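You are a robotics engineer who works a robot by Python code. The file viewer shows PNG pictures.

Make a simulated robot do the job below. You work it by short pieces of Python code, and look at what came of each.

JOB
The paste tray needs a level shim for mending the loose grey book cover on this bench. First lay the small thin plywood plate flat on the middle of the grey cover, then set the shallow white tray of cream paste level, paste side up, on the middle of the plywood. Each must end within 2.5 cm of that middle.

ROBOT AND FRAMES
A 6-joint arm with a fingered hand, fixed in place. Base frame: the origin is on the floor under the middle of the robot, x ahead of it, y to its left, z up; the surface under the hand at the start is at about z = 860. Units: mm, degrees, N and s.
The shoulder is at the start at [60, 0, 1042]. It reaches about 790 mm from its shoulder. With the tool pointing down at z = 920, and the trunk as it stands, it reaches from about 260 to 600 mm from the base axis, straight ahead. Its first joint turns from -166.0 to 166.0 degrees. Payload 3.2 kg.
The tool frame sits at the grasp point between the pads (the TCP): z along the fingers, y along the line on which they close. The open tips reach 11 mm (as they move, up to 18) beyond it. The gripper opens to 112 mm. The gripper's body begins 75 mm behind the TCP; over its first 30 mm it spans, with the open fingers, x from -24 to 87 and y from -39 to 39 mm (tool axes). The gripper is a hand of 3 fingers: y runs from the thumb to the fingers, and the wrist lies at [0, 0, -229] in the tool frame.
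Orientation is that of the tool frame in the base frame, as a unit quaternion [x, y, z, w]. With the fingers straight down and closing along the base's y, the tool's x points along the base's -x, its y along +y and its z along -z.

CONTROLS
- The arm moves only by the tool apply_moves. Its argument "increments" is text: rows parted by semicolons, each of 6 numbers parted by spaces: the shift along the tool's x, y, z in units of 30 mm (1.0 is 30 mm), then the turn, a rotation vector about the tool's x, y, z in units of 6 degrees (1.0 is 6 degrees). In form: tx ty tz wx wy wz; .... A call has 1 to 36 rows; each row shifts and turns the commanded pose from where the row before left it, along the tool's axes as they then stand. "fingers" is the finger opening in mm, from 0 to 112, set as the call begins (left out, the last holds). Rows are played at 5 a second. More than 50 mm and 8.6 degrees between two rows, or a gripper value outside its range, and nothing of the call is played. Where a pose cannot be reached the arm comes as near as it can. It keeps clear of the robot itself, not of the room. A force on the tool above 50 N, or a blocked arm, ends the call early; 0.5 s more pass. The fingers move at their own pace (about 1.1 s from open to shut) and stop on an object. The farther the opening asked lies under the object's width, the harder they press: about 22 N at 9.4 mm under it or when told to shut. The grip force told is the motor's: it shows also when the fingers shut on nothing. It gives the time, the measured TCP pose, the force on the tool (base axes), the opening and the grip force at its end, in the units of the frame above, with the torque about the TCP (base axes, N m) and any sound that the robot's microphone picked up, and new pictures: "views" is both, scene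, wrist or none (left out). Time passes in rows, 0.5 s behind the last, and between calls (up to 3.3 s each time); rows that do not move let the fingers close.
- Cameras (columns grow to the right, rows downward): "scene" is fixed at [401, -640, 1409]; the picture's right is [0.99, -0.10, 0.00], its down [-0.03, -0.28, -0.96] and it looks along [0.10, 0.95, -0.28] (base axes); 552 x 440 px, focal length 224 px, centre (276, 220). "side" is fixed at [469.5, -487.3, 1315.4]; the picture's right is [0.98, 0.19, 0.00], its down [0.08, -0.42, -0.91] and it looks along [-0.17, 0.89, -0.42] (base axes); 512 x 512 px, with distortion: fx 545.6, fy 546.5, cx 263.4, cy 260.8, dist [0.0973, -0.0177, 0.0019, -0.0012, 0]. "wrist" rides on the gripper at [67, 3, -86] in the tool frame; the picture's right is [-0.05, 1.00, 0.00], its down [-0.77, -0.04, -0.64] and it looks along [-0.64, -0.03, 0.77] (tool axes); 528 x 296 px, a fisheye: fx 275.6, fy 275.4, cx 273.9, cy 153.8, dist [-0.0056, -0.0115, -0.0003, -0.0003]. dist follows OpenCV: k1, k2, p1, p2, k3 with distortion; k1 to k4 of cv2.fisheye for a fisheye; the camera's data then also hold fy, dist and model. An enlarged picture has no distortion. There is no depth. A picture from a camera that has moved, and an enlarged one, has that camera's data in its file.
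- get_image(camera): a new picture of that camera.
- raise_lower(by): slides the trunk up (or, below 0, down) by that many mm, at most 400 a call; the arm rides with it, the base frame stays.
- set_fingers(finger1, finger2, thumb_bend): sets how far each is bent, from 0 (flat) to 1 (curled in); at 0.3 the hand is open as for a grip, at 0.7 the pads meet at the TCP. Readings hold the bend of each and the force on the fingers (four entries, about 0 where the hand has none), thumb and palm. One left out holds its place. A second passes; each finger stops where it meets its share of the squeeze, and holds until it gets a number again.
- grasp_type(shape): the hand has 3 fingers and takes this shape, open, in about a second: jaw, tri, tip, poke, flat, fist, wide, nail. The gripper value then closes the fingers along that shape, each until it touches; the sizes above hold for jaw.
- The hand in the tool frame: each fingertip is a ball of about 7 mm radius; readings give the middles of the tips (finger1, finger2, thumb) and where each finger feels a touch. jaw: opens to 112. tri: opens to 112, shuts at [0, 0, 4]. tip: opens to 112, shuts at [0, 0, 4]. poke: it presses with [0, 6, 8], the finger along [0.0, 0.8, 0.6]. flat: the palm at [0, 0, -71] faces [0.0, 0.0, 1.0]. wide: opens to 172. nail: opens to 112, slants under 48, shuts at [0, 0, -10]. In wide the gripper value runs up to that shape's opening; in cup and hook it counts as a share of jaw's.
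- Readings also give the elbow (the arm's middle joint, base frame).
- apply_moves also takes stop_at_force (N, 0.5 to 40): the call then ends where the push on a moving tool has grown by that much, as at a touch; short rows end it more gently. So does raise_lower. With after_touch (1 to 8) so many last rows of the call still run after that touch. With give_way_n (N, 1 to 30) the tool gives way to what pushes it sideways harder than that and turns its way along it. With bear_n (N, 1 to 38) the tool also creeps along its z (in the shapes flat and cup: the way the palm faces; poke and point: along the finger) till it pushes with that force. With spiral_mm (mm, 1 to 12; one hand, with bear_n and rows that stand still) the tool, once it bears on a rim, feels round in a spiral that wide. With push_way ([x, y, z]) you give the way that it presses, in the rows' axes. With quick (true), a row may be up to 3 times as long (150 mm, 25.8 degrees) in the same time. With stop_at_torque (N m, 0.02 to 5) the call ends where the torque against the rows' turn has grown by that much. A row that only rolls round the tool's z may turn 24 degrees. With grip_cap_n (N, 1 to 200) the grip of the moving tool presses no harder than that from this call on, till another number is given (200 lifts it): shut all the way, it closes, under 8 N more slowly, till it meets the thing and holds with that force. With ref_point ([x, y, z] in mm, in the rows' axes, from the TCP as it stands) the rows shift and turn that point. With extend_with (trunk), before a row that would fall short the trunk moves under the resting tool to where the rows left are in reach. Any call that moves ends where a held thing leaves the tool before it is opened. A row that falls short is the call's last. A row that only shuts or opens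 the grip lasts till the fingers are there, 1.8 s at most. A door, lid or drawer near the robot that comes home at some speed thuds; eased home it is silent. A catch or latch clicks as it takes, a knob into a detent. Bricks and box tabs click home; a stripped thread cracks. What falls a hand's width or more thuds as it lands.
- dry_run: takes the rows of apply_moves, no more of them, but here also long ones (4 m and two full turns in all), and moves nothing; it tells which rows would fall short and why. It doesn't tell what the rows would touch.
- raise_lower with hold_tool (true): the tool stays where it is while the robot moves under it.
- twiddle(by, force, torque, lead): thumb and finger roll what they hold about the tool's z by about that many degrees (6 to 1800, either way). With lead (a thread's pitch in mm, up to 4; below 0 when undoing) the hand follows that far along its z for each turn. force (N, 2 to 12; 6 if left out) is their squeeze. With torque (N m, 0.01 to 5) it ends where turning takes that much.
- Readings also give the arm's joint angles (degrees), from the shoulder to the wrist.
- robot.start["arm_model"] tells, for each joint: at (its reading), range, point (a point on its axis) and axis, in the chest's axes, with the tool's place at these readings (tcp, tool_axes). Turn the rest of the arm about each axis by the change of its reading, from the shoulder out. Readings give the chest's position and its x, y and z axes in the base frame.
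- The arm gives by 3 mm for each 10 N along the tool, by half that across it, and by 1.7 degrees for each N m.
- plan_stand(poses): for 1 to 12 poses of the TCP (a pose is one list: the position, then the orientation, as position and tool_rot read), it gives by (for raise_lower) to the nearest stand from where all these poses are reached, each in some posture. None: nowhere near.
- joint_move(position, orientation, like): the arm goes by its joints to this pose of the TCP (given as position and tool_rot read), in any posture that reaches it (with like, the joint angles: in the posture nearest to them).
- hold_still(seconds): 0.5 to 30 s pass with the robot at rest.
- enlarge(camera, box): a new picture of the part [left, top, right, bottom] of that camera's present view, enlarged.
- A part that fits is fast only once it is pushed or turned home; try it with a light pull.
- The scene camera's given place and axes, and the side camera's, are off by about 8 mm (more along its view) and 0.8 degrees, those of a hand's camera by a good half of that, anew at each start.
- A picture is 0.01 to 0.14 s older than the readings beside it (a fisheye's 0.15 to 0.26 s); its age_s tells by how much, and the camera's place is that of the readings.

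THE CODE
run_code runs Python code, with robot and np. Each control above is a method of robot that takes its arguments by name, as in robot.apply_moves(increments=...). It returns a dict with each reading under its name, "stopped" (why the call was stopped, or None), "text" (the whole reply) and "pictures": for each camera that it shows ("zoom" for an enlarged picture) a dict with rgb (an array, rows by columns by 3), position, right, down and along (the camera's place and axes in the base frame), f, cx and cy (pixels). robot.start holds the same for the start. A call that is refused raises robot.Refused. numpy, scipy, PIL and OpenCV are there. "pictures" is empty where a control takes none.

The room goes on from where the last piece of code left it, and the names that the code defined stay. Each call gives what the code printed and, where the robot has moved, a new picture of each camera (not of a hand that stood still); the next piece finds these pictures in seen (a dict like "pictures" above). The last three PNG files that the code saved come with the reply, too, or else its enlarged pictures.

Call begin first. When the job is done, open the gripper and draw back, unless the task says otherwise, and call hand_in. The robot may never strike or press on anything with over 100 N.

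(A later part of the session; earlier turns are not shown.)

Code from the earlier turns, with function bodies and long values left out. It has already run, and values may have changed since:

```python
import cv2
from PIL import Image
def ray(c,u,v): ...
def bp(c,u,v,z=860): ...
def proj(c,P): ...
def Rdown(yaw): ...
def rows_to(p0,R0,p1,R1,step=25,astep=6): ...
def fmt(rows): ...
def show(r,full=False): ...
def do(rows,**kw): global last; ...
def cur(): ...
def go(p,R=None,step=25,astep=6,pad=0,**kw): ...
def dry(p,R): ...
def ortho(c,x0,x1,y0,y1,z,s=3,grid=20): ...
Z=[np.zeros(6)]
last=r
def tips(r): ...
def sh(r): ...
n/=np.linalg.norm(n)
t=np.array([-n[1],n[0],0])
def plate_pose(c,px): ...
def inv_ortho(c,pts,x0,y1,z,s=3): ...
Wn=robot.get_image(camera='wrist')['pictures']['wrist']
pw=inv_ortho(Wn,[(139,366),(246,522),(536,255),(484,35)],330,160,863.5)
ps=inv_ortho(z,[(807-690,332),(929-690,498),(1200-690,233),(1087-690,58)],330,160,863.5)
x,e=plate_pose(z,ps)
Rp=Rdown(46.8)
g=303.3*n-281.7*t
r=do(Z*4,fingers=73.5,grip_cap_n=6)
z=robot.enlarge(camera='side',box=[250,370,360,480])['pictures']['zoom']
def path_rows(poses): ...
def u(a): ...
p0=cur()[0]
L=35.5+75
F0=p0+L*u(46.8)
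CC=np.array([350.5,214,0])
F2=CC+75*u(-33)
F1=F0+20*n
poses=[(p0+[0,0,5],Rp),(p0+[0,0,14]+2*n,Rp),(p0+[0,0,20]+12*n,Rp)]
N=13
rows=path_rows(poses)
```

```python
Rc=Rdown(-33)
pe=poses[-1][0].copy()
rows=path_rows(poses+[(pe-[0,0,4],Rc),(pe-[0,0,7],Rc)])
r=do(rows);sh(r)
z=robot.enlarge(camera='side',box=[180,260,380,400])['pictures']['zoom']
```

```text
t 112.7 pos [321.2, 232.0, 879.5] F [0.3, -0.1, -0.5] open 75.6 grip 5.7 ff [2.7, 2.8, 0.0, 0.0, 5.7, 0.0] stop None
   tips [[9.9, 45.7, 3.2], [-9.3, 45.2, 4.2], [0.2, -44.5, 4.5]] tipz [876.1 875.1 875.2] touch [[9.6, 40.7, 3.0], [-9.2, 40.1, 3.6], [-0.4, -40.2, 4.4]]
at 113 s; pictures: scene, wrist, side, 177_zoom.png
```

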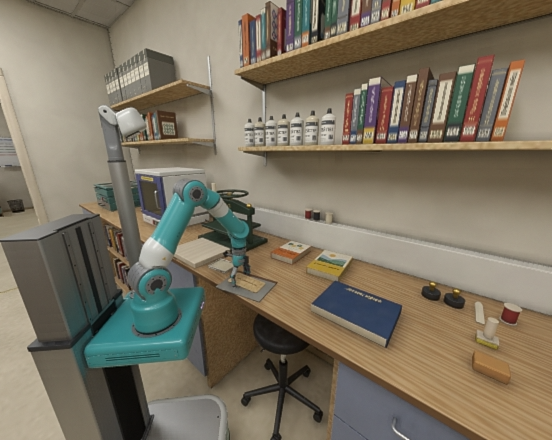

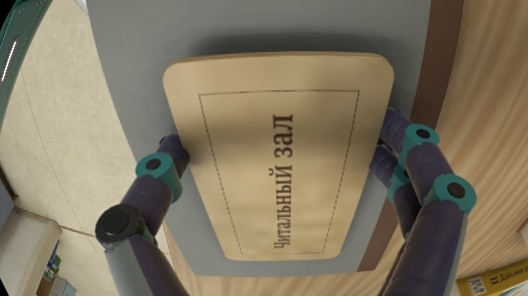

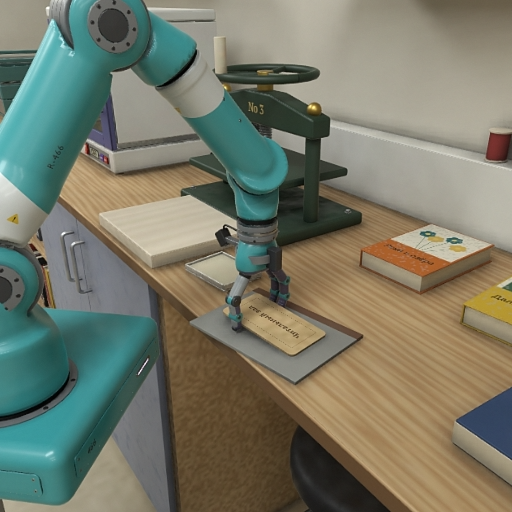

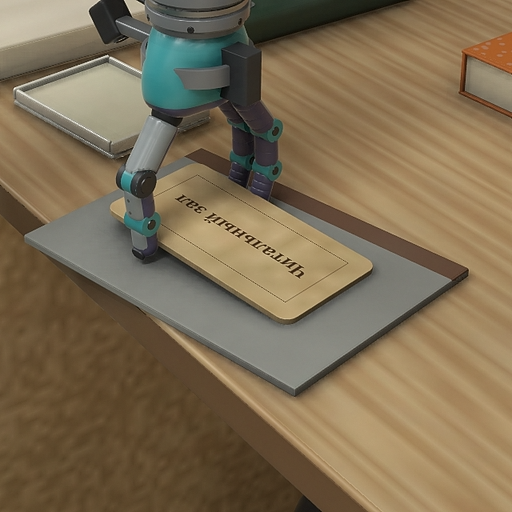

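```python
p=cur()[0]
r=go([p[0],p[1],876],Rc,step=1.2,stop_at_force=2);sh(r)
for f in [77,80.5,84,92]:
    r=do(Z*2,fingers=f);sh(r)
r=go(cur()[0]+[0,0,30],Rc,step=8,pad=1)
r=go([300,247,990],Rc,step=20,pad=4);sh(r)
W6=robot.get_image(camera='wrist')['pictures']['wrist']
z=robot.enlarge(camera='side',box=[180,260,380,400])['pictures']['zoom']
Image.fromarray(np.hstack([ortho(W6,200,500,80,380,866,s=2.5),ortho(z,200,500,80,380,866,s=2.5)])).save('a.png')
```

```text
t 113.6 pos [321.5, 233.7, 877.5] F [0.0, -0.1, 0.1] open 75.6 grip 5.3 ff [3.3, 2.8, 0.0, 0.1, 5.8, 0.0] stop None
   tips [[9.9, 45.7, 3.2], [-9.3, 45.2, 4.2], [0.2, -44.5, 4.5]] tipz [874.3 873.4 872.9] touch [[10.5, 40.6, 4.8], [-9.5, 40.0, 4.5], [0.2, -39.7, 4.2]]
t 114.3 pos [321.5, 233.7, 877.4] F [0.17, -0.22, 0.04] open 77.3 grip 0.0 ff [0.3, 0.2, 0.0, 0.1, 0.5, 0.0] stop None
   tips [[9.9, 45.8, 4.0], [-10.0, 46.1, 4.0], [0.0, -46.9, 2.6]] tipz [873.4 873.5 874.7] touch [[9.9, 42.6, 5.1], None, [0.1, -39.6, 2.5]]
t 114.9 pos [321.5, 233.7, 877.5] F [0.03, 0.12, -0.41] open 79.2 grip 0.1 ff [0.1, 0.0, 0.0, 0.1, 0.0, 0.0] stop None
   tips [[9.9, 47.6, 3.8], [-10.3, 47.7, 4.5], [0.0, -46.9, 2.6]] tipz [873.7 873.1 874.8] touch None
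t 115.7 pos [321.5, 233.7, 877.5] F [0.19, -0.01, -0.22] open 82.3 grip 0.1 ff [0.0, 0.0, 0.1, 0.1, 0.1, 0.1] stop None
   tips [[9.7, 49.4, 4.7], [-10.2, 48.4, 4.0], [0.0, -48.8, 5.2]] tipz [872.8 873.6 872.2] touch None
t 116.7 pos [321.5, 233.7, 877.5] F [0.06, 0.22, 0.08] open 90.8 grip 0.1 ff [0.0, 0.0, 0.1, 0.1, 0.1, 0.0] stop None
   tips [[9.8, 51.2, 4.1], [-9.6, 51.9, 3.6], [0.3, -53.9, 4.3]] tipz [873.4 874.  873.1] touch None
t 119.8 pos [299.1, 247.1, 990.9] F [-0.22, 0.23, 0.19] open 90.8 grip 0.0 ff [0.0, 0.0, 0.0, 0.1, 0.1, 0.1] stop None
   tips [[9.8, 51.2, 4.1], [-9.6, 51.9, 3.6], [0.3, -53.9, 4.3]] tipz [986.7 987.1 986.8] touch None
at 120 s; pictures: scene, wrist, side, a.png
```

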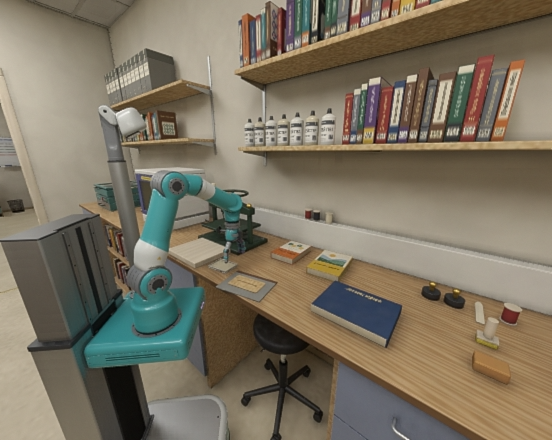

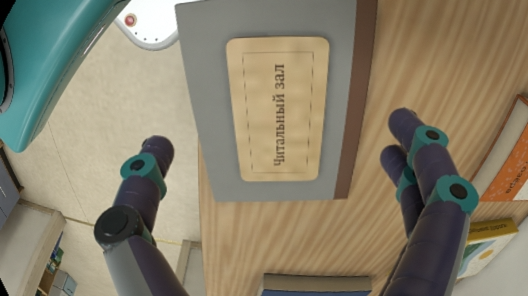

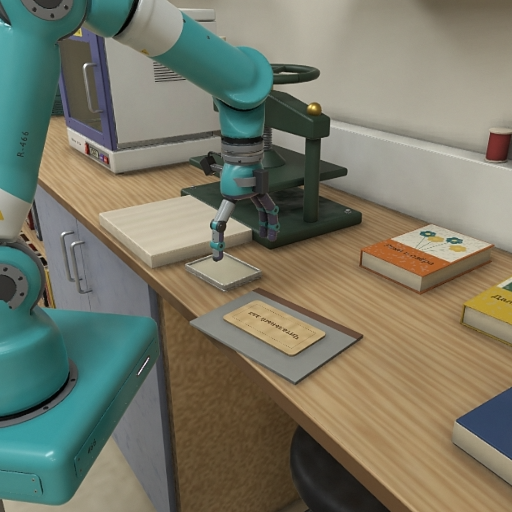

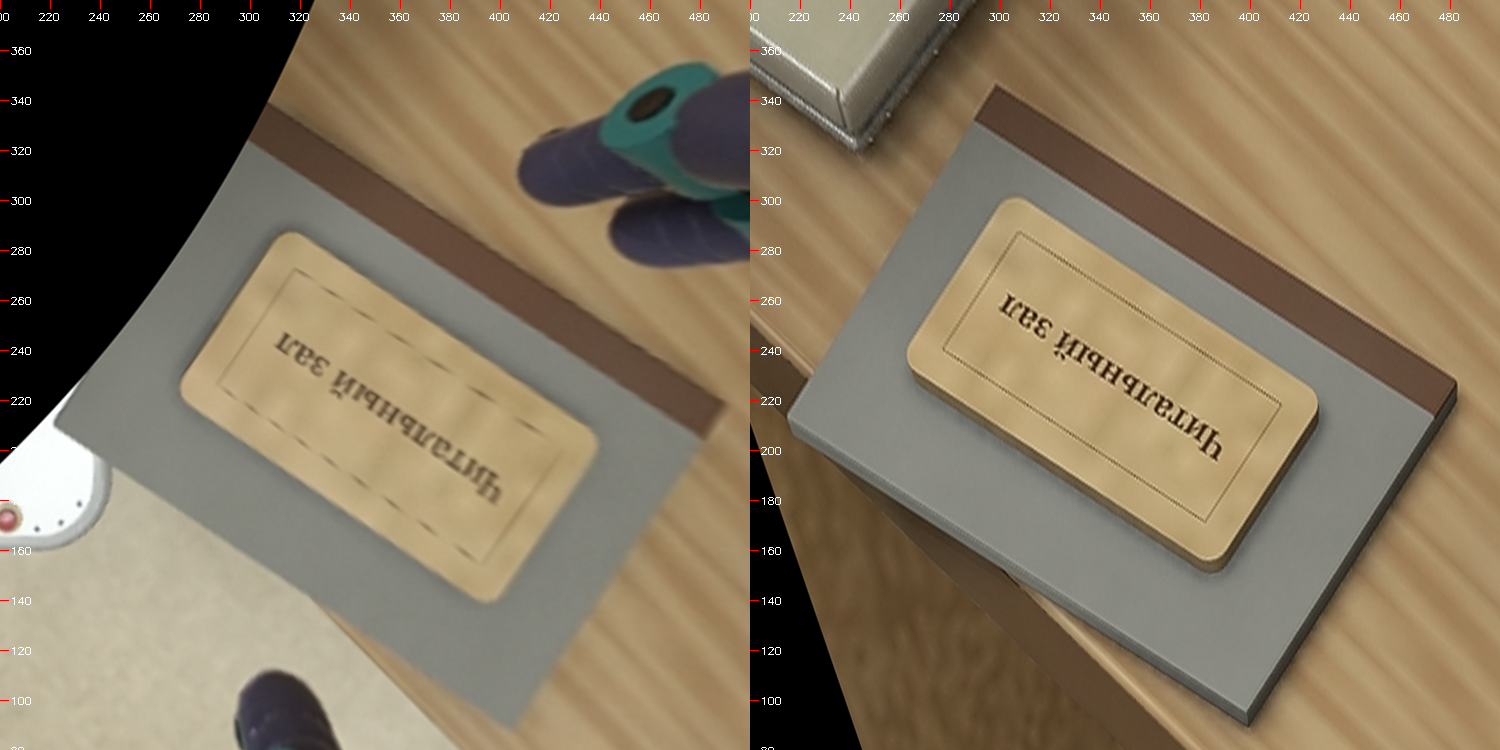

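```python
Rt=Rdown(-37)
print(dry([215,400,960],Rt))
r=go([215,400,960],Rt,step=20,fingers=112,pad=4);sh(r)
W7=robot.get_image(camera='wrist')['pictures']['wrist']
z=robot.enlarge(camera='side',box=[170,220,290,310])['pictures']['zoom']
Image.fromarray(np.hstack([ortho(W7,120,330,290,500,873,s=3.5),ortho(z,120,330,290,500,873,s=3.5)])).save('a.png')
zw=robot.enlarge(camera='wrist',box=[160,0,400,200])['pictures']['zoom']
Image.fromarray(zw['rgb']).save('b.png')
```

```text
every row is in reach
fingertips at the last pose, as now bent (base frame): [[239.0, 449.0, 956.0], [255.0, 436.0, 956.0], [183.0, 358.0, 956.0]]
t 122.5 pos [216.5, 400.5, 959.5] F [-0.02, 0.52, 0.22] open 111.4 grip 0.0 ff [0.0, 0.1, 0.0, 0.0, 0.1, 0.1] stop None
   tips [[10.4, 63.7, 3.7], [-10.4, 63.2, 3.1], [0.2, -63.8, 3.2]] tipz [955.8 956.3 956.4] touch None
at 123 s; pictures: scene, wrist, side, a.png, b.png
```

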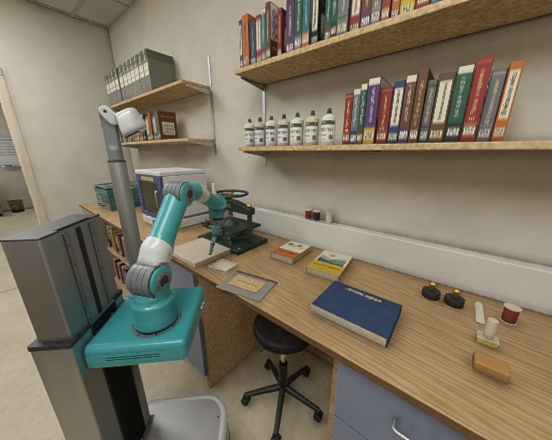

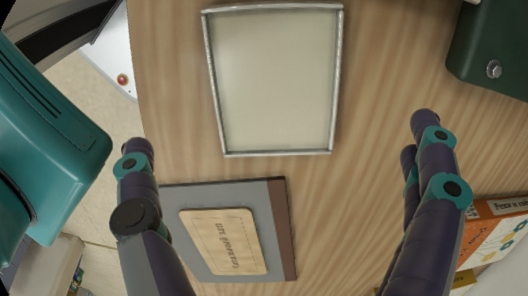

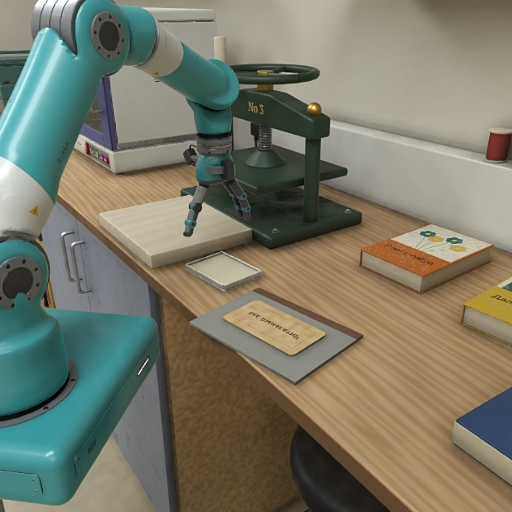

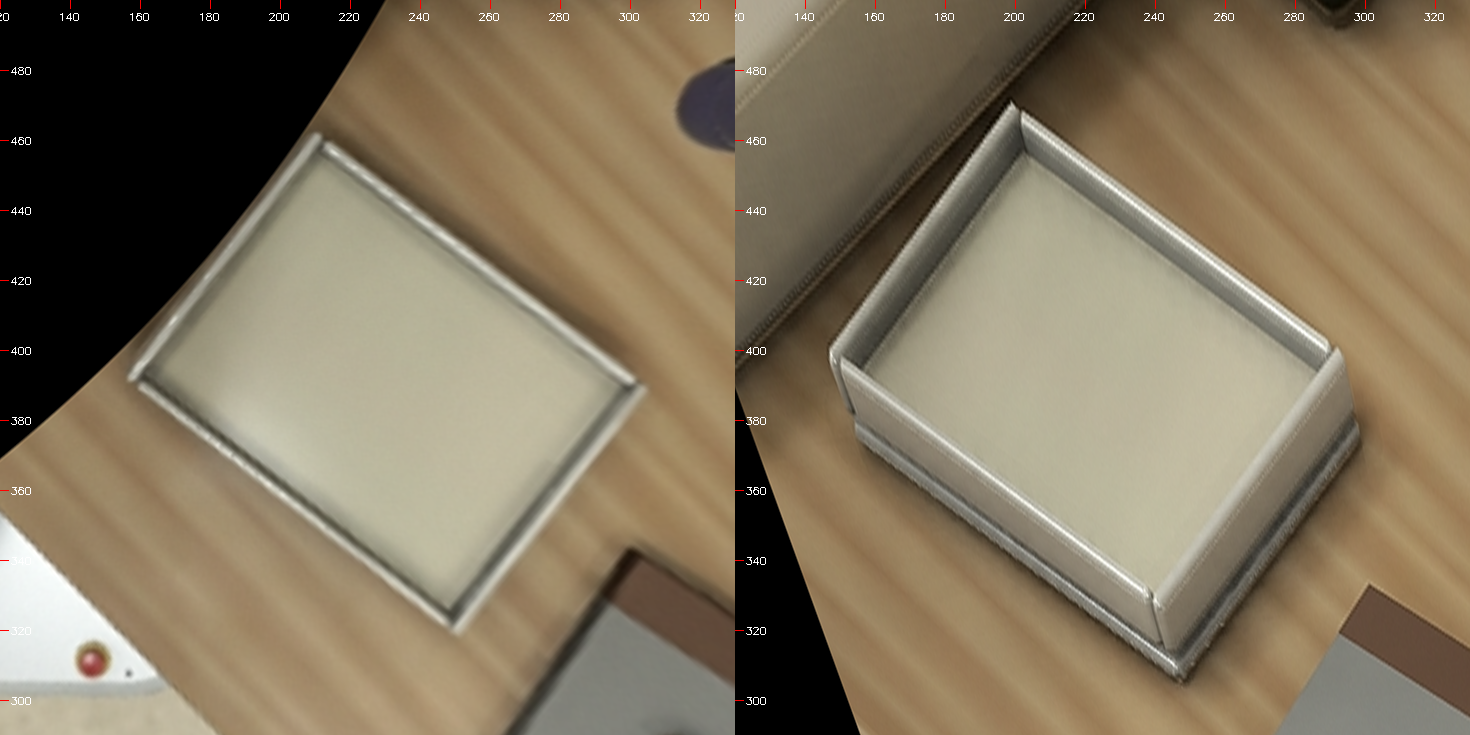

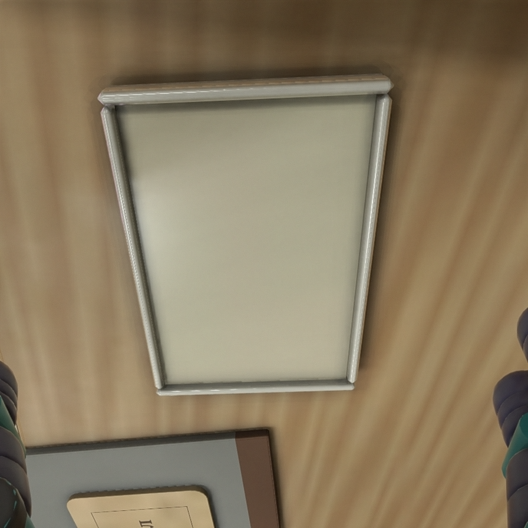

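```python
Rt=Rdown(-37.2)
TC=np.array([228,392,0.])
r=go(TC+[0,0,895],Rt,step=12,pad=4);sh(r)
W8=robot.get_image(camera='wrist')['pictures']['wrist']
z=robot.enlarge(camera='side',box=[170,220,290,310])['pictures']['zoom']
Image.fromarray(np.hstack([ortho(W8,120,330,290,500,874,s=3.5),ortho(z,120,330,290,500,874,s=3.5)])).save('a.png')
Image.fromarray(z['rgb']).save('b.png')
```

```text
t 124.6 pos [227.6, 392.3, 895.4] F [-0.15, 0.18, 0.17] open 111.4 grip 0.0 ff [0.1, 0.1, 0.0, 0.1, 0.0, 0.0] stop None
   tips [[10.4, 63.7, 3.7], [-10.4, 63.2, 3.1], [0.2, -63.8, 3.2]] tipz [891.9 892.6 892. ] touch None
at 125 s; pictures: scene, wrist, side, a.png, b.png
```

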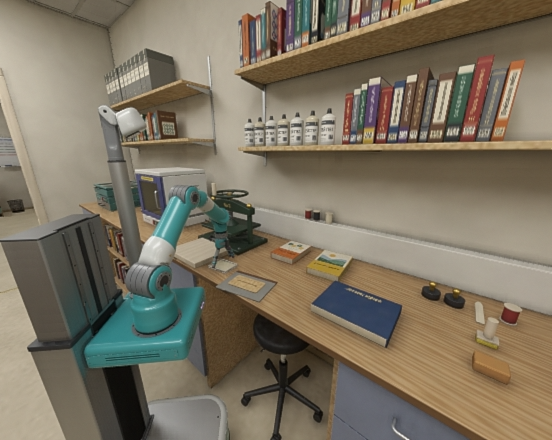

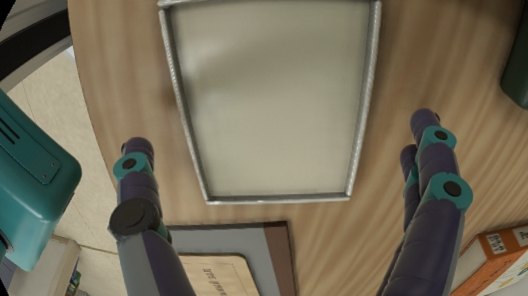

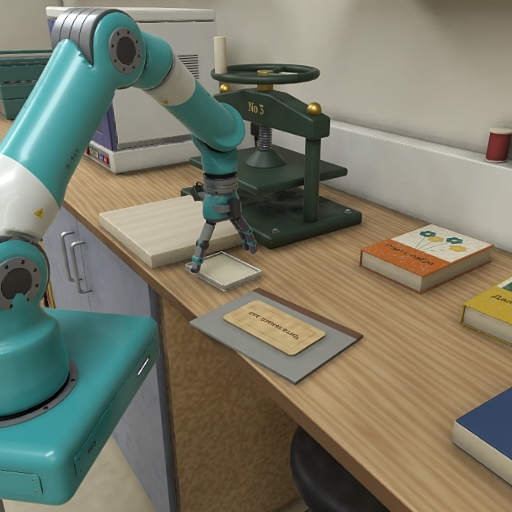

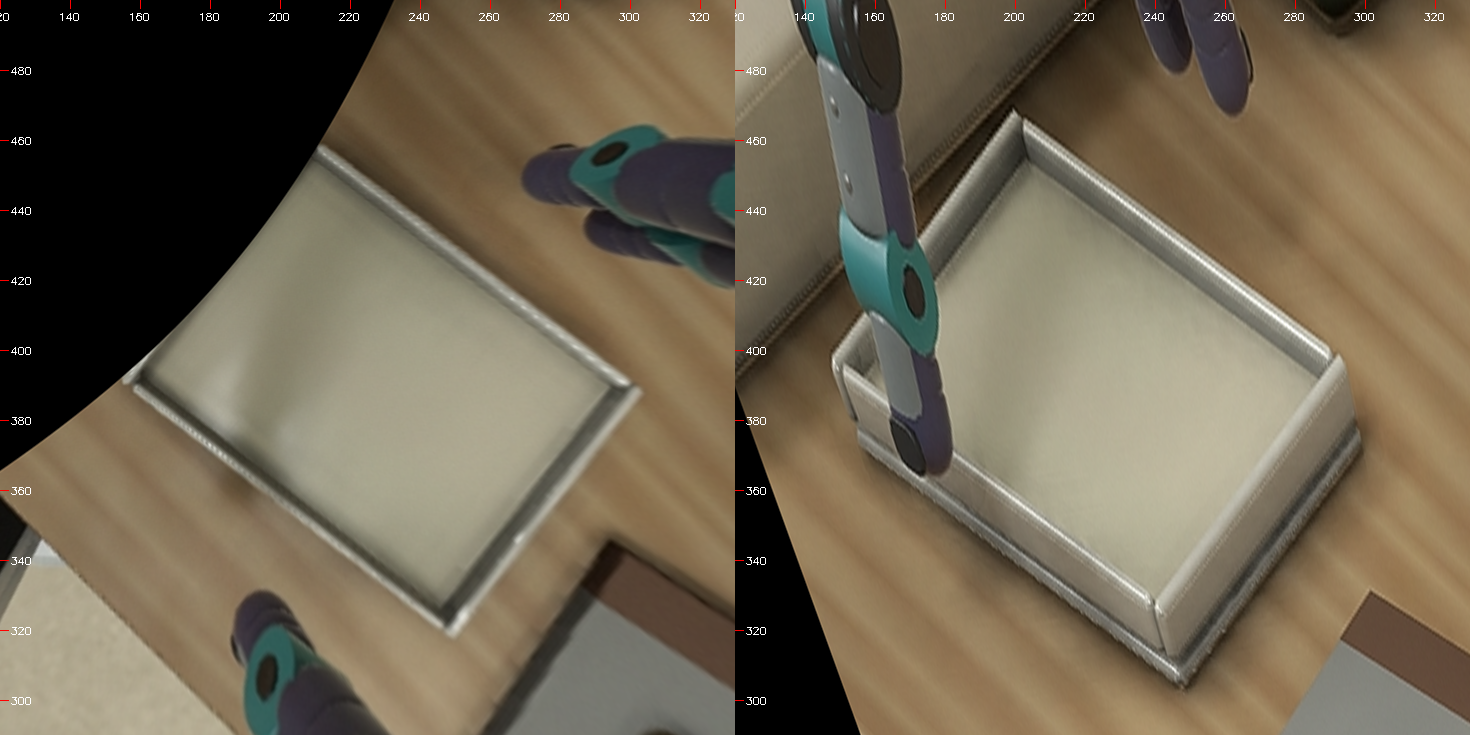

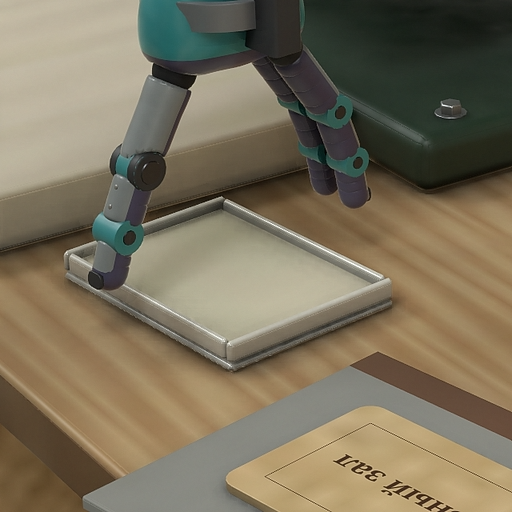

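```python
T=tips(last);uv=proj(W8,T);print(uv)
im=np.array(Image.fromarray(W8['rgb']).resize((528*3,296*3),Image.LANCZOS))
for P,q in zip(T,uv):
    d=(P-W8['position']);d/=np.linalg.norm(d)
    a=np.cross(d,[0,0,1.]);a/=np.linalg.norm(a);b=np.cross(d,a)
    ring=proj(W8,np.array([P+7*(np.cos(k)*a+np.sin(k)*b) for k in np.linspace(0,6.28,40)]))
    cv2.polylines(im,[np.round((ring+.5)*3-.5).astype(np.int32)],True,(255,255,0),1)
Image.fromarray(im).save('a.png')
```

```text
[[425.  113.8]
 [413.1 152.4]
 [135.6 144.4]]
at 125 s; pictures: a.png
```

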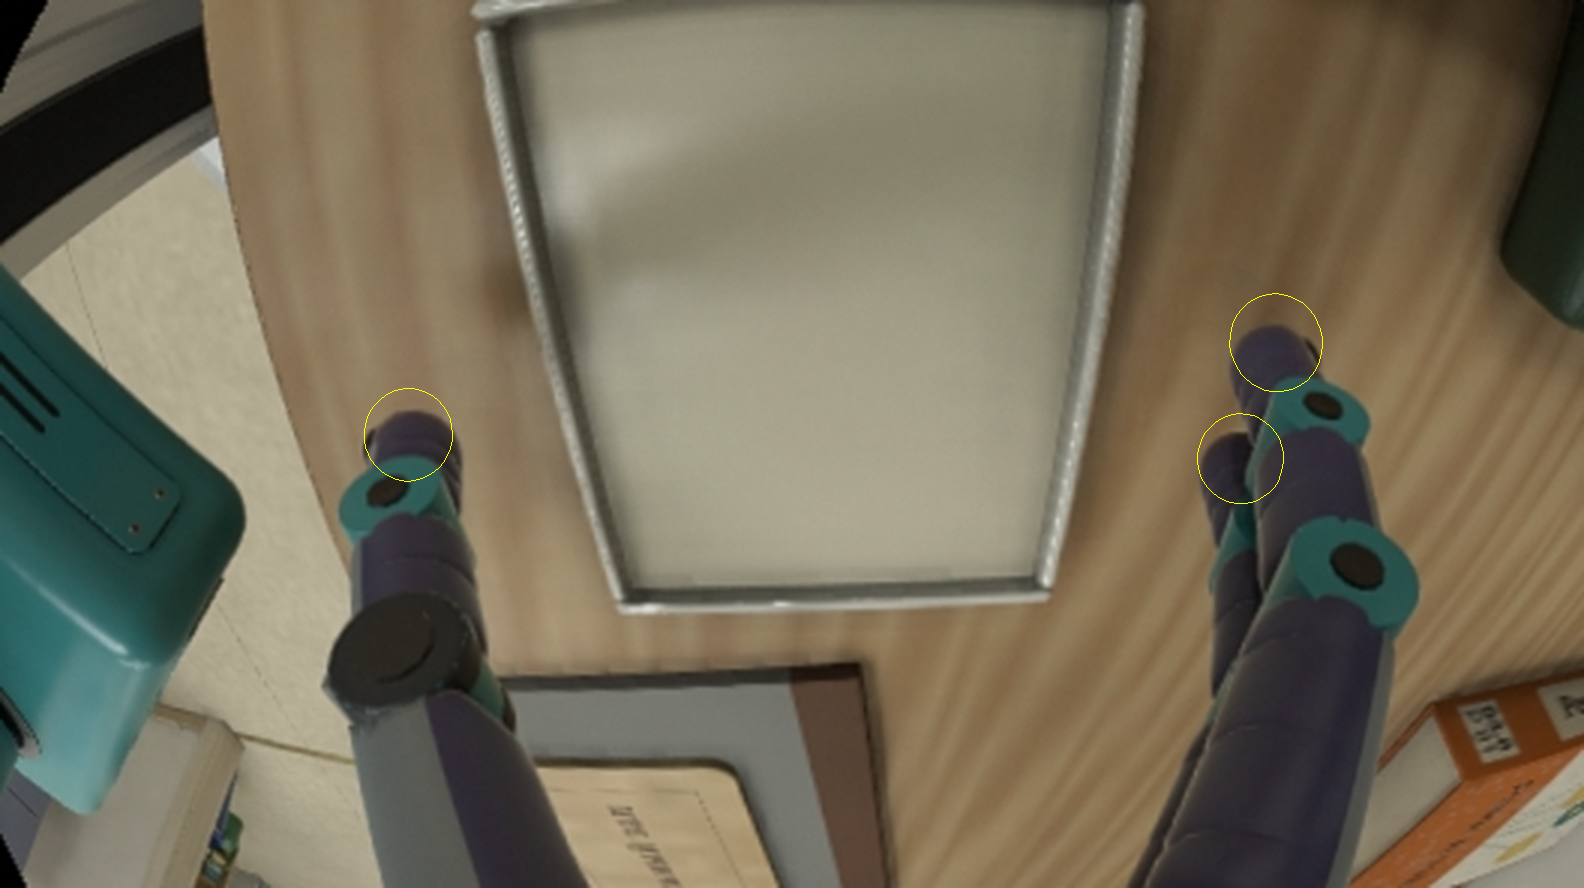

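```python
Rt=Rdown(-37.5)
TC=np.array([225.7,392.3,0.])
r=do(Z*2,fingers=106)
r=go(TC+[0,0,872.5],Rt,step=3,stop_at_force=2.5,pad=2);sh(r)
for f in [97,92,88]:
    r=do(Z*3,fingers=f,grip_cap_n=10);sh(r)
z=robot.enlarge(camera='side',box=[175,225,275,305])['pictures']['zoom']
```

```text
t 128.0 pos [225.6, 393.0, 872.0] F [0.51, -0.43, 0.21] open 106.1 grip 0.1 ff [0.0, 0.0, 0.0, 0.1, 0.0, 0.1] stop None
   tips [[10.4, 60.3, 3.7], [-10.5, 59.7, 4.1], [-0.3, -60.7, 3.9]] tipz [868.4 868.1 867.9] touch None
t 129.7 pos [225.6, 393.1, 872.0] F [-0.01, -0.19, 0.12] open 95.1 grip 0.2 ff [0.0, 0.0, 0.0, 0.0, 0.0, 0.0] stop None
   tips [[10.1, 56.3, 3.6], [-10.2, 55.3, 4.1], [-0.1, -56.7, 3.0]] tipz [868.5 868.1 868.9] touch None
t 130.8 pos [225.6, 393.1, 872.1] F [-0.18, -0.41, 0.07] open 90.0 grip 0.1 ff [0.0, 0.0, 0.0, 0.0, 0.1, 0.1] stop None
   tips [[10.0, 51.4, 4.1], [-10.1, 52.7, 3.4], [0.3, -54.2, 1.9]] tipz [868.  868.9 870.1] touch None
t 131.9 pos [225.4, 392.8, 871.9] F [-0.48, -0.6, 0.16] open 87.6 grip 3.0 ff [1.8, 1.2, 0.0, 0.0, 4.2, 0.1] stop None
   tips [[10.0, 50.3, 5.0], [-10.1, 49.7, 5.0], [0.0, -51.0, 3.3]] tipz [867.  867.1 868.5] touch [[10.4, 44.8, 5.1], [-9.9, 45.5, 5.0], [0.5, -44.5, 2.4]]
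at 132 s; pictures: scene, wrist, side, 204_zoom.png
```

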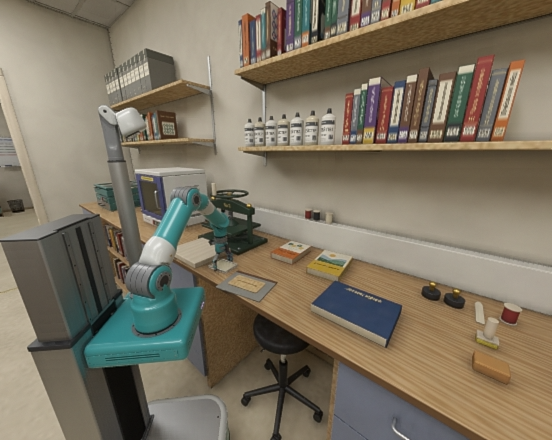

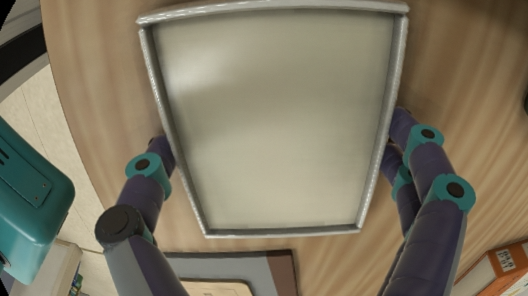

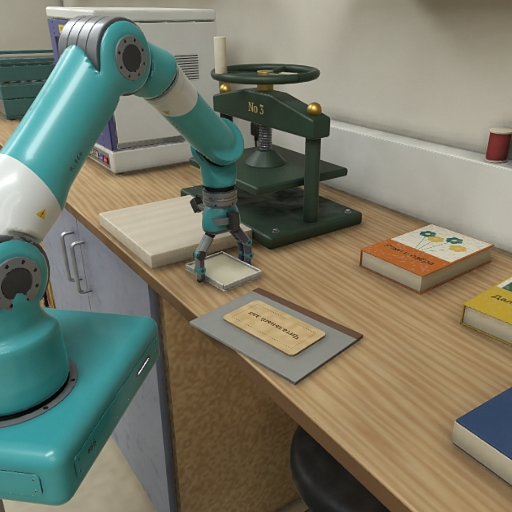

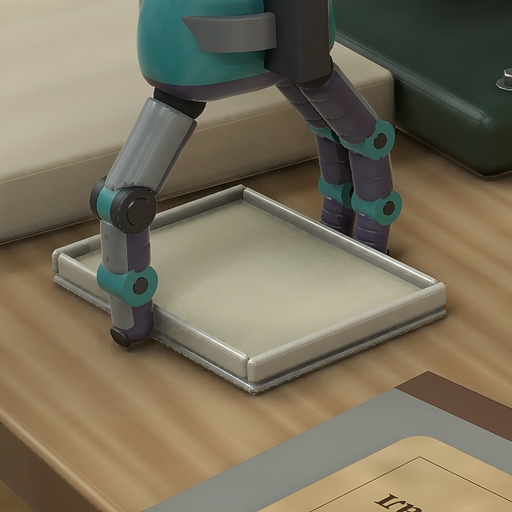

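```python
r=do(Z*4,fingers=82,grip_cap_n=9);sh(r)
Wa=robot.get_image(camera='wrist')['pictures']['wrist']
r=do([np.array([0,0,-2/30,0,0,0])]*4+Z*2);sh(r)
Wb=robot.get_image(camera='wrist')['pictures']['wrist']
z=robot.enlarge(camera='side',box=[175,225,275,305])['pictures']['zoom']
Image.fromarray(z['rgb']).save('b.png')
Image.fromarray(((Wa['rgb'].astype(int)+Wb['rgb'])//2).astype(np.uint8)).resize((1056,592),Image.LANCZOS).save('a.png')
```

```text
t 132.9 pos [225.4, 392.8, 871.9] F [-0.88, -0.82, -0.02] open 86.3 grip 9.2 ff [3.7, 3.3, 0.0, 0.1, 8.5, 0.0] stop None
   tips [[10.0, 50.3, 5.0], [-10.1, 49.7, 5.0], [0.3, -50.2, 4.2]] tipz [867.  867.1 867.6] touch [[10.3, 45.4, 4.3], [-10.0, 44.9, 5.2], [0.0, -44.7, 1.8]]
t 134.2 pos [225.0, 392.2, 881.2] F [0.16, -0.2, -3.87] open 86.1 grip 8.9 ff [4.4, 3.8, 0.0, 0.1, 8.2, 0.0] stop None
   tips [[10.0, 50.3, 5.0], [-10.1, 49.7, 5.0], [0.3, -50.2, 4.2]] tipz [876.2 876.4 876.9] touch [[10.3, 44.2, 5.0], [-9.4, 44.8, 4.6], [-0.4, -44.5, 1.9]]
at 134 s; pictures: scene, wrist, side, b.png, a.png
```

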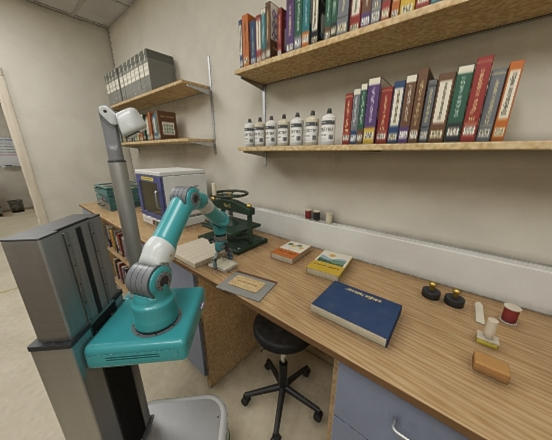

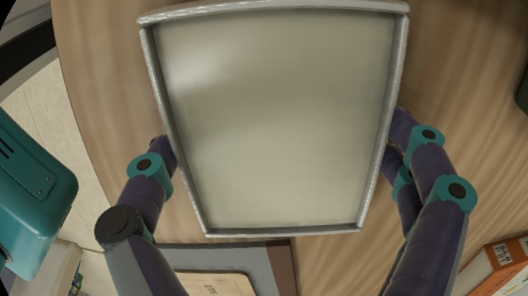

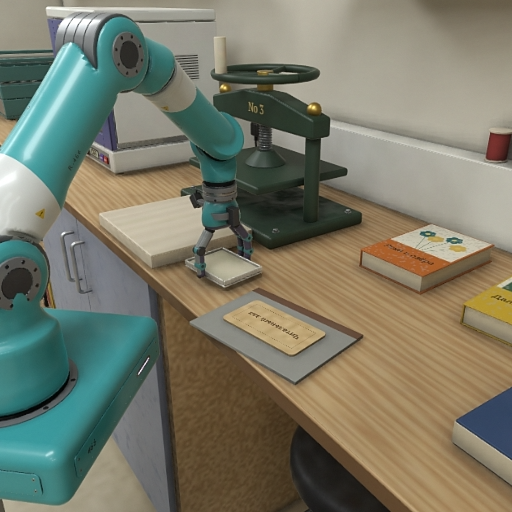

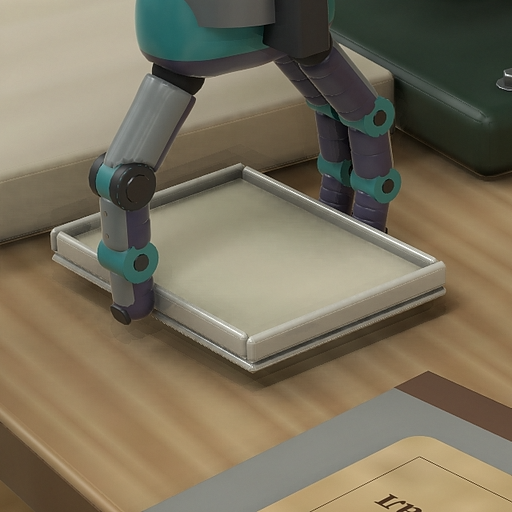

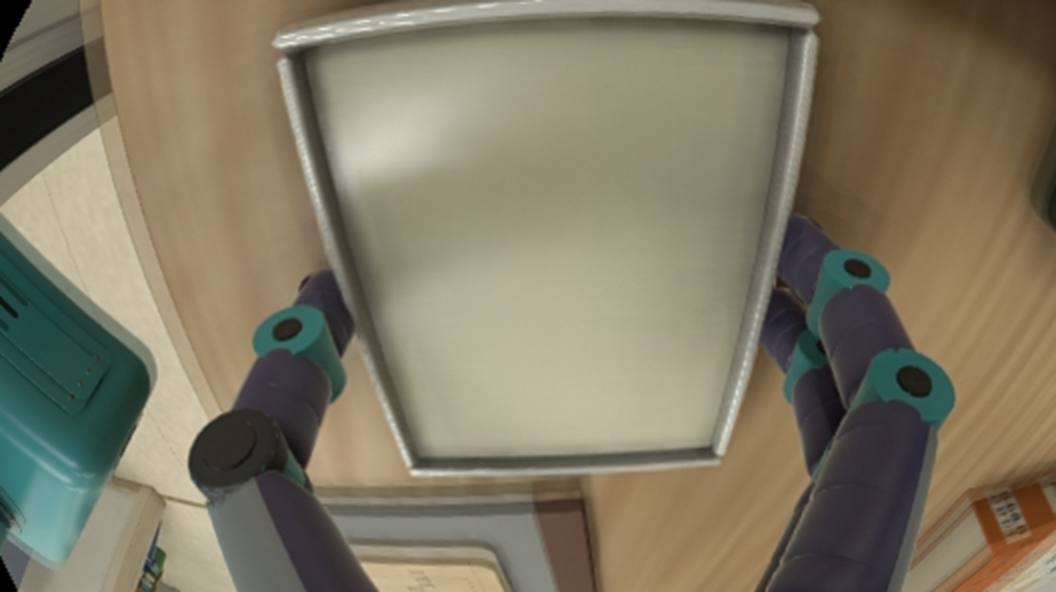

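```python
r=do(Z*8,grip_cap_n=13);sh(r)
Wc=robot.get_image(camera='wrist')['pictures']['wrist']
Image.fromarray(((Wa['rgb'].astype(int)+Wc['rgb'])//2).astype(np.uint8)).resize((1056,592),Image.LANCZOS).save('a.png')
print(last['tool_rot'],last['wrist_torque'])
```

```text
t 135.9 pos [225.0, 392.3, 880.9] F [0.12, -0.24, -3.31] open 86.1 grip 9.2 ff [4.9, 4.0, 0.1, 0.0, 8.8, 0.0] stop None
   tips [[10.0, 50.3, 5.0], [-10.1, 49.7, 5.0], [0.3, -50.2, 4.2]] tipz [876.  876.1 876.6] touch [[10.9, 45.0, 4.7], [-9.6, 45.3, 5.7], [0.4, -45.2, 1.4]]
[0.322, 0.947, 0.0, 0.004] [0.0, -0.04, 0.05]
at 136 s; pictures: scene, wrist, side, a.png
```

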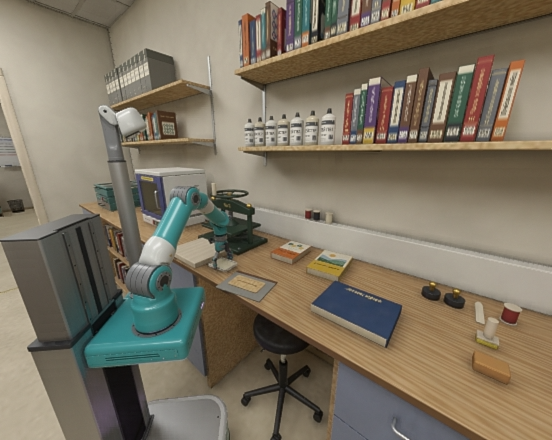

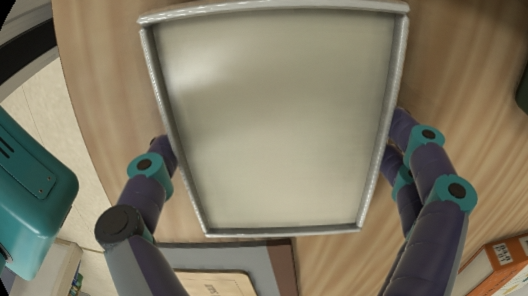

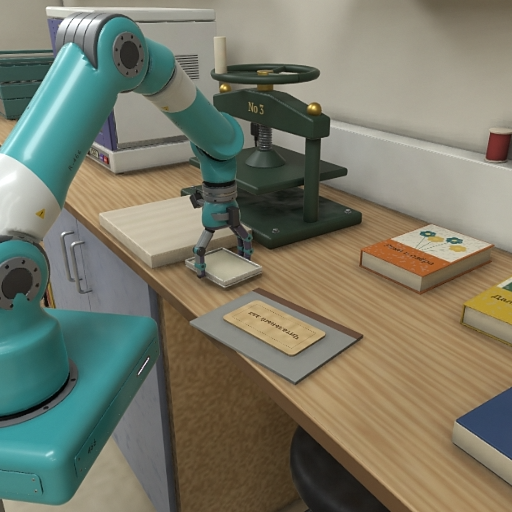

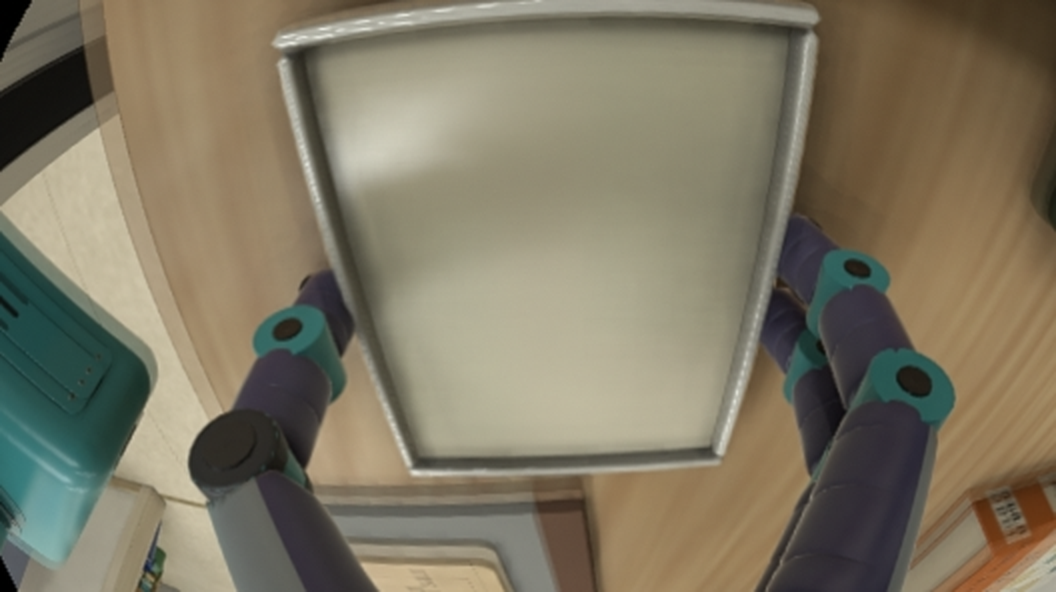

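```python
p0,R0=cur()
PC=np.array([351.5,215.3,0])
Rc=Rdown(-33)
poses=[]
for i in range(1,5):
    s=i/4;poses.append((p0+[0,0,(896-p0[2])*s*s*(3-2*s)],Rdown(-37.5)))
p1=poses[-1][0];p2=PC+[0,0,896]
N=28
for i in range(1,N+1):
    s=i/N;s=s*s*(3-2*s)
    poses.append((p1+(p2-p1)*s,Rdown(-37.5+4.5*s)))
r=do(path_rows(poses)+Z*3);sh(r);print(r['tool_rot'])
Wd=robot.get_image(camera='wrist')['pictures']['wrist']
z=robot.enlarge(camera='side',box=[200,270,350,380])['pictures']['zoom']
Image.fromarray(z['rgb']).save('b.png')
Image.fromarray(ortho(Wd,240,470,100,330,867.5)).save('a.png')
```

```text
t 143.0 pos [351.7, 215.0, 893.0] F [-0.06, -0.04, -3.33] open 86.0 grip 10.3 ff [4.8, 4.1, 0.0, 0.0, 8.9, 0.1] stop None
   tips [[10.0, 50.3, 5.0], [-10.1, 49.7, 5.0], [0.3, -50.2, 4.2]] tipz [887.9 887.9 888.9] touch [[9.6, 45.2, 5.1], [-10.4, 45.0, 5.0], [0.3, -45.1, 2.0]]
[0.284, 0.959, -0.001, -0.001]
at 143 s; pictures: scene, wrist, side, b.png, a.png
```

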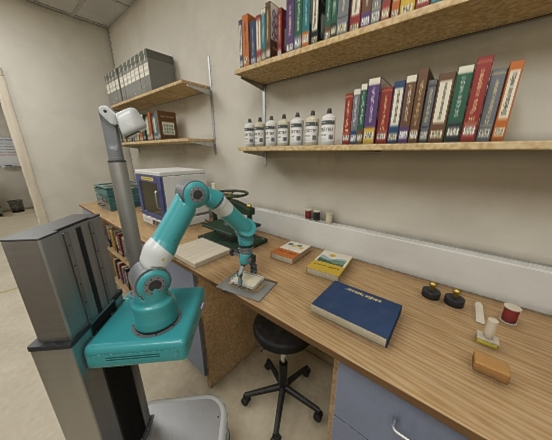

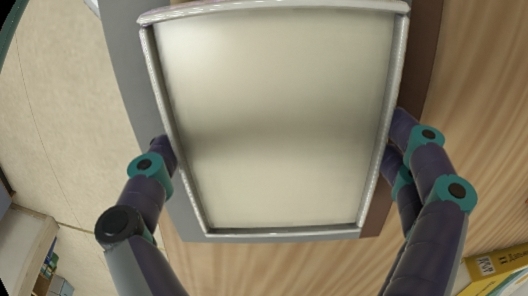

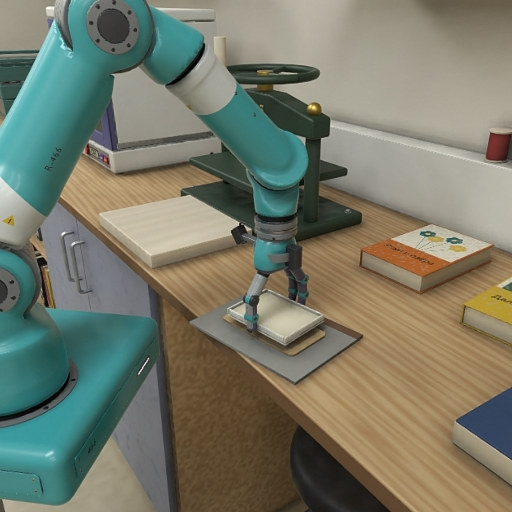

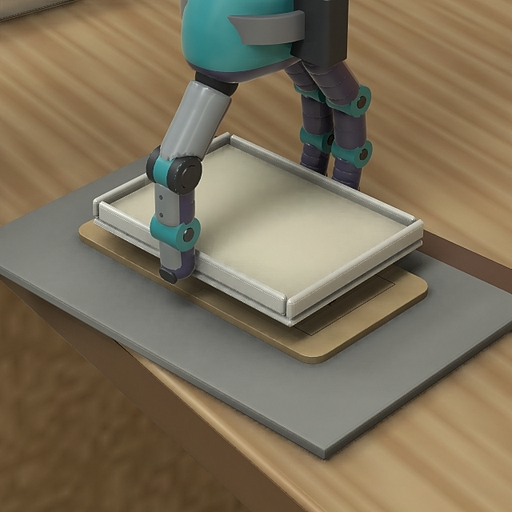

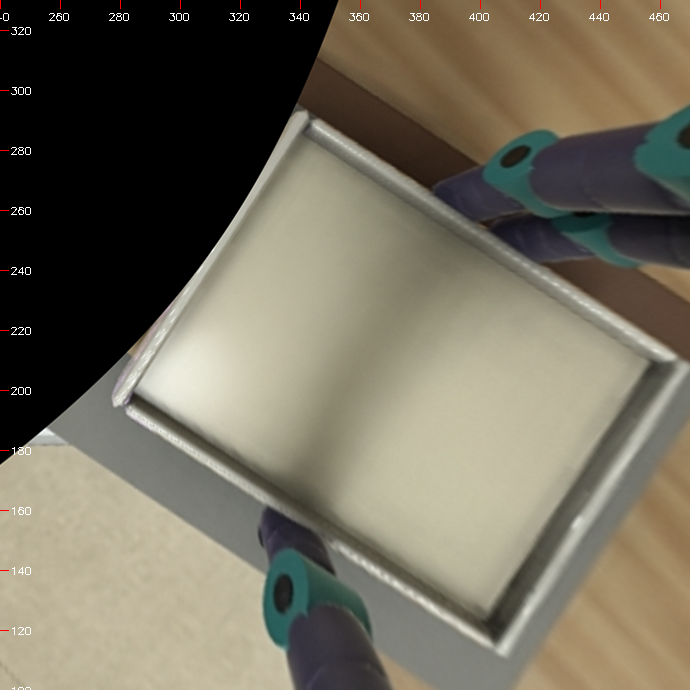

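```python
r=go(PC+[0,0,884],Rc,step=2,pad=2);sh(r)
r=go(PC+[0,0,876],Rc,step=0.8,stop_at_force=3);sh(r)
r=robot.hold_still(seconds=0.7);last=r;sh(r)
z=robot.enlarge(camera='side',box=[200,270,350,380])['pictures']['zoom']
```

```text
t 144.5 pos [352.6, 215.2, 886.1] F [-0.31, 0.0, -3.48] open 86.0 grip 10.2 ff [4.8, 4.1, 0.0, 0.0, 8.9, 0.0] stop None
   tips [[10.0, 50.3, 5.0], [-10.1, 49.7, 5.0], [0.3, -50.2, 4.2]] tipz [881. 881. 882.] touch [[10.0, 44.8, 5.8], [-10.1, 44.6, 4.6], [-0.7, -45.1, 2.2]]
t 146.5 pos [350.4, 214.5, 883.0] F [0.4, 0.1, -1.6] open 86.0 grip 9.6 ff [5.0, 4.1, 0.1, 0.1, 8.9, 0.0] stop stopped in row 7: the force on the tool changed by as much as was asked; the commanded pose now lies on the row's line, as far along as the tool got
   tips [[9.6, 49.4, 4.6], [-10.1, 49.7, 5.0], [0.3, -50.2, 4.2]] tipz [878.3 877.9 878.9] touch [[9.7, 44.0, 4.6], [-9.7, 44.9, 5.2], [-0.8, -44.2, 1.8]]
t 147.2 pos [350.5, 214.5, 883.1] F [-0.13, 0.17, -2.02] open 86.0 grip 10.6 ff [4.9, 4.1, 0.0, 0.0, 8.9, 0.1] stop None
   tips [[9.6, 49.4, 4.6], [-10.1, 49.7, 5.0], [0.3, -50.2, 4.2]] tipz [878.4 878.  879. ] touch [[9.9, 45.3, 5.2], [-9.5, 44.6, 5.2], [-0.2, -45.1, 2.8]]
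at 147 s; pictures: scene, wrist, side, 222_zoom.png
```

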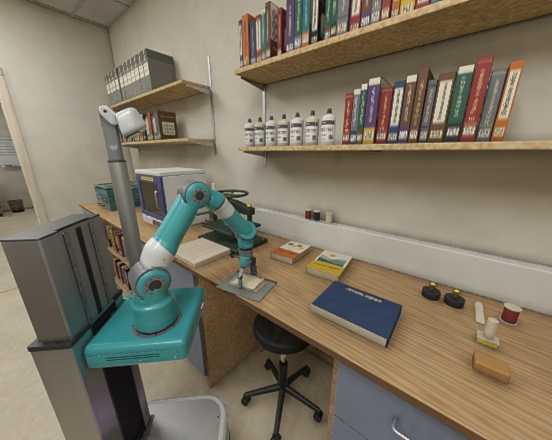

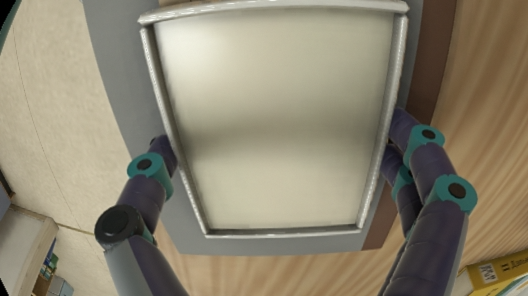

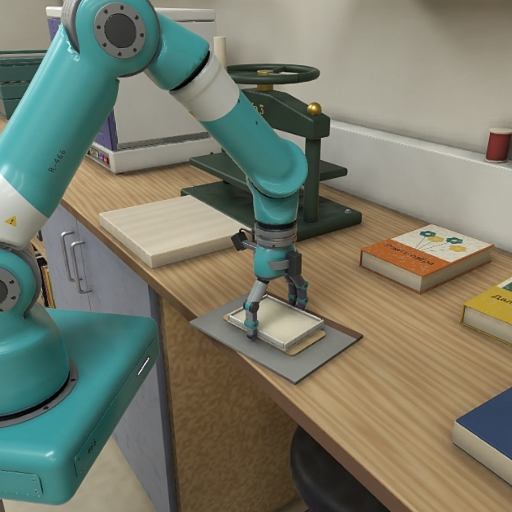

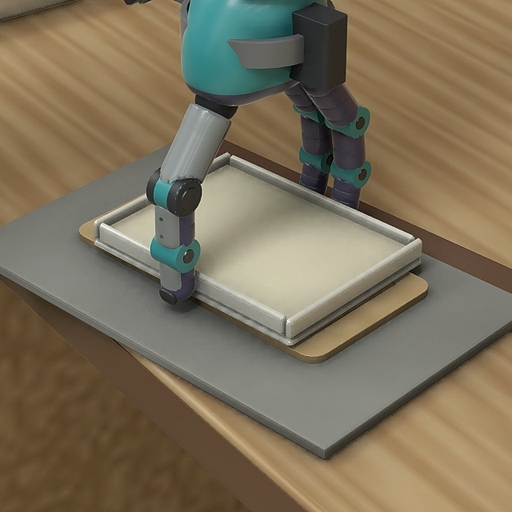

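```python
for k in range(3):
    r=do([np.array([0,0,0.7/30,0,0,0])]+Z*3);sh(r)
    if r['mean force'][2]>-0.7: break
r=do(Z*3,fingers=91);sh(r)
r=do(Z*3,fingers=104);sh(r)
r=go(cur()[0]+[0,0,40],Rc,step=8,pad=1)
r=go([315,238,1000],Rc,step=20,fingers=112,pad=4);sh(r)
We=robot.get_image(camera='wrist')['pictures']['wrist']
z=robot.enlarge(camera='side',box=[200,270,350,380])['pictures']['zoom']
Image.fromarray(z['rgb']).save('b.png')
Image.fromarray(np.hstack([ortho(We,200,500,80,380,868,s=2.5),ortho(We,200,500,80,380,883,s=2.5)])).save('a.png')
```

```text
t 148.0 pos [350.5, 214.5, 883.1] F [-0.26, 0.33, -2.86] open 86.0 grip 10.0 ff [4.8, 4.1, 0.0, 0.0, 9.0, 0.0] stop None
   tips [[9.6, 49.4, 4.6], [-10.1, 49.7, 5.0], [0.3, -50.2, 4.2]] tipz [878.4 878.  879. ] touch [[10.5, 45.1, 4.8], [-10.4, 44.8, 4.4], [-0.1, -45.6, 1.9]]
t 149.1 pos [350.5, 214.1, 882.7] F [0.24, 0.84, -0.47] open 86.0 grip 10.3 ff [5.1, 4.3, 0.1, 0.0, 8.7, 0.1] stop None
   tips [[10.5, 50.5, 5.0], [-10.1, 49.7, 5.0], [0.3, -50.2, 4.2]] tipz [877.7 877.7 878.5] touch [[9.6, 44.9, 4.8], [-10.0, 44.9, 4.0], [0.2, -45.4, 2.6]]
t 150.1 pos [351.5, 217.2, 881.5] F [0.0, 0.17, 0.48] open 90.4 grip 0.0 ff [0.0, 0.2, 0.0, 0.0, 0.0, 0.0] stop None
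   tips [[10.0, 51.8, 4.1], [-10.2, 50.7, 4.6], [-0.1, -53.3, 4.2]] tipz [877.3 876.8 877.4] touch None
t 151.3 pos [351.4, 217.2, 881.5] F [-0.3, 0.03, 0.12] open 104.0 grip 0.0 ff [0.0, 0.0, 0.1, 0.0, 0.0, 0.1] stop None
   tips [[9.9, 59.1, 5.1], [-9.3, 58.0, 5.1], [0.4, -60.1, 3.7]] tipz [876.3 876.2 877.9] touch None
t 154.6 pos [314.8, 237.1, 1000.8] F [-0.18, -0.26, 0.21] open 111.8 grip 0.1 ff [0.1, 0.0, 0.0, 0.0, 0.0, 0.0] stop None
   tips [[10.0, 63.3, 4.1], [-9.9, 63.0, 4.9], [-0.2, -63.9, 4.3]] tipz [997.2 996.4 996. ] touch None
at 155 s; pictures: scene, wrist, side, b.png, a.png
```

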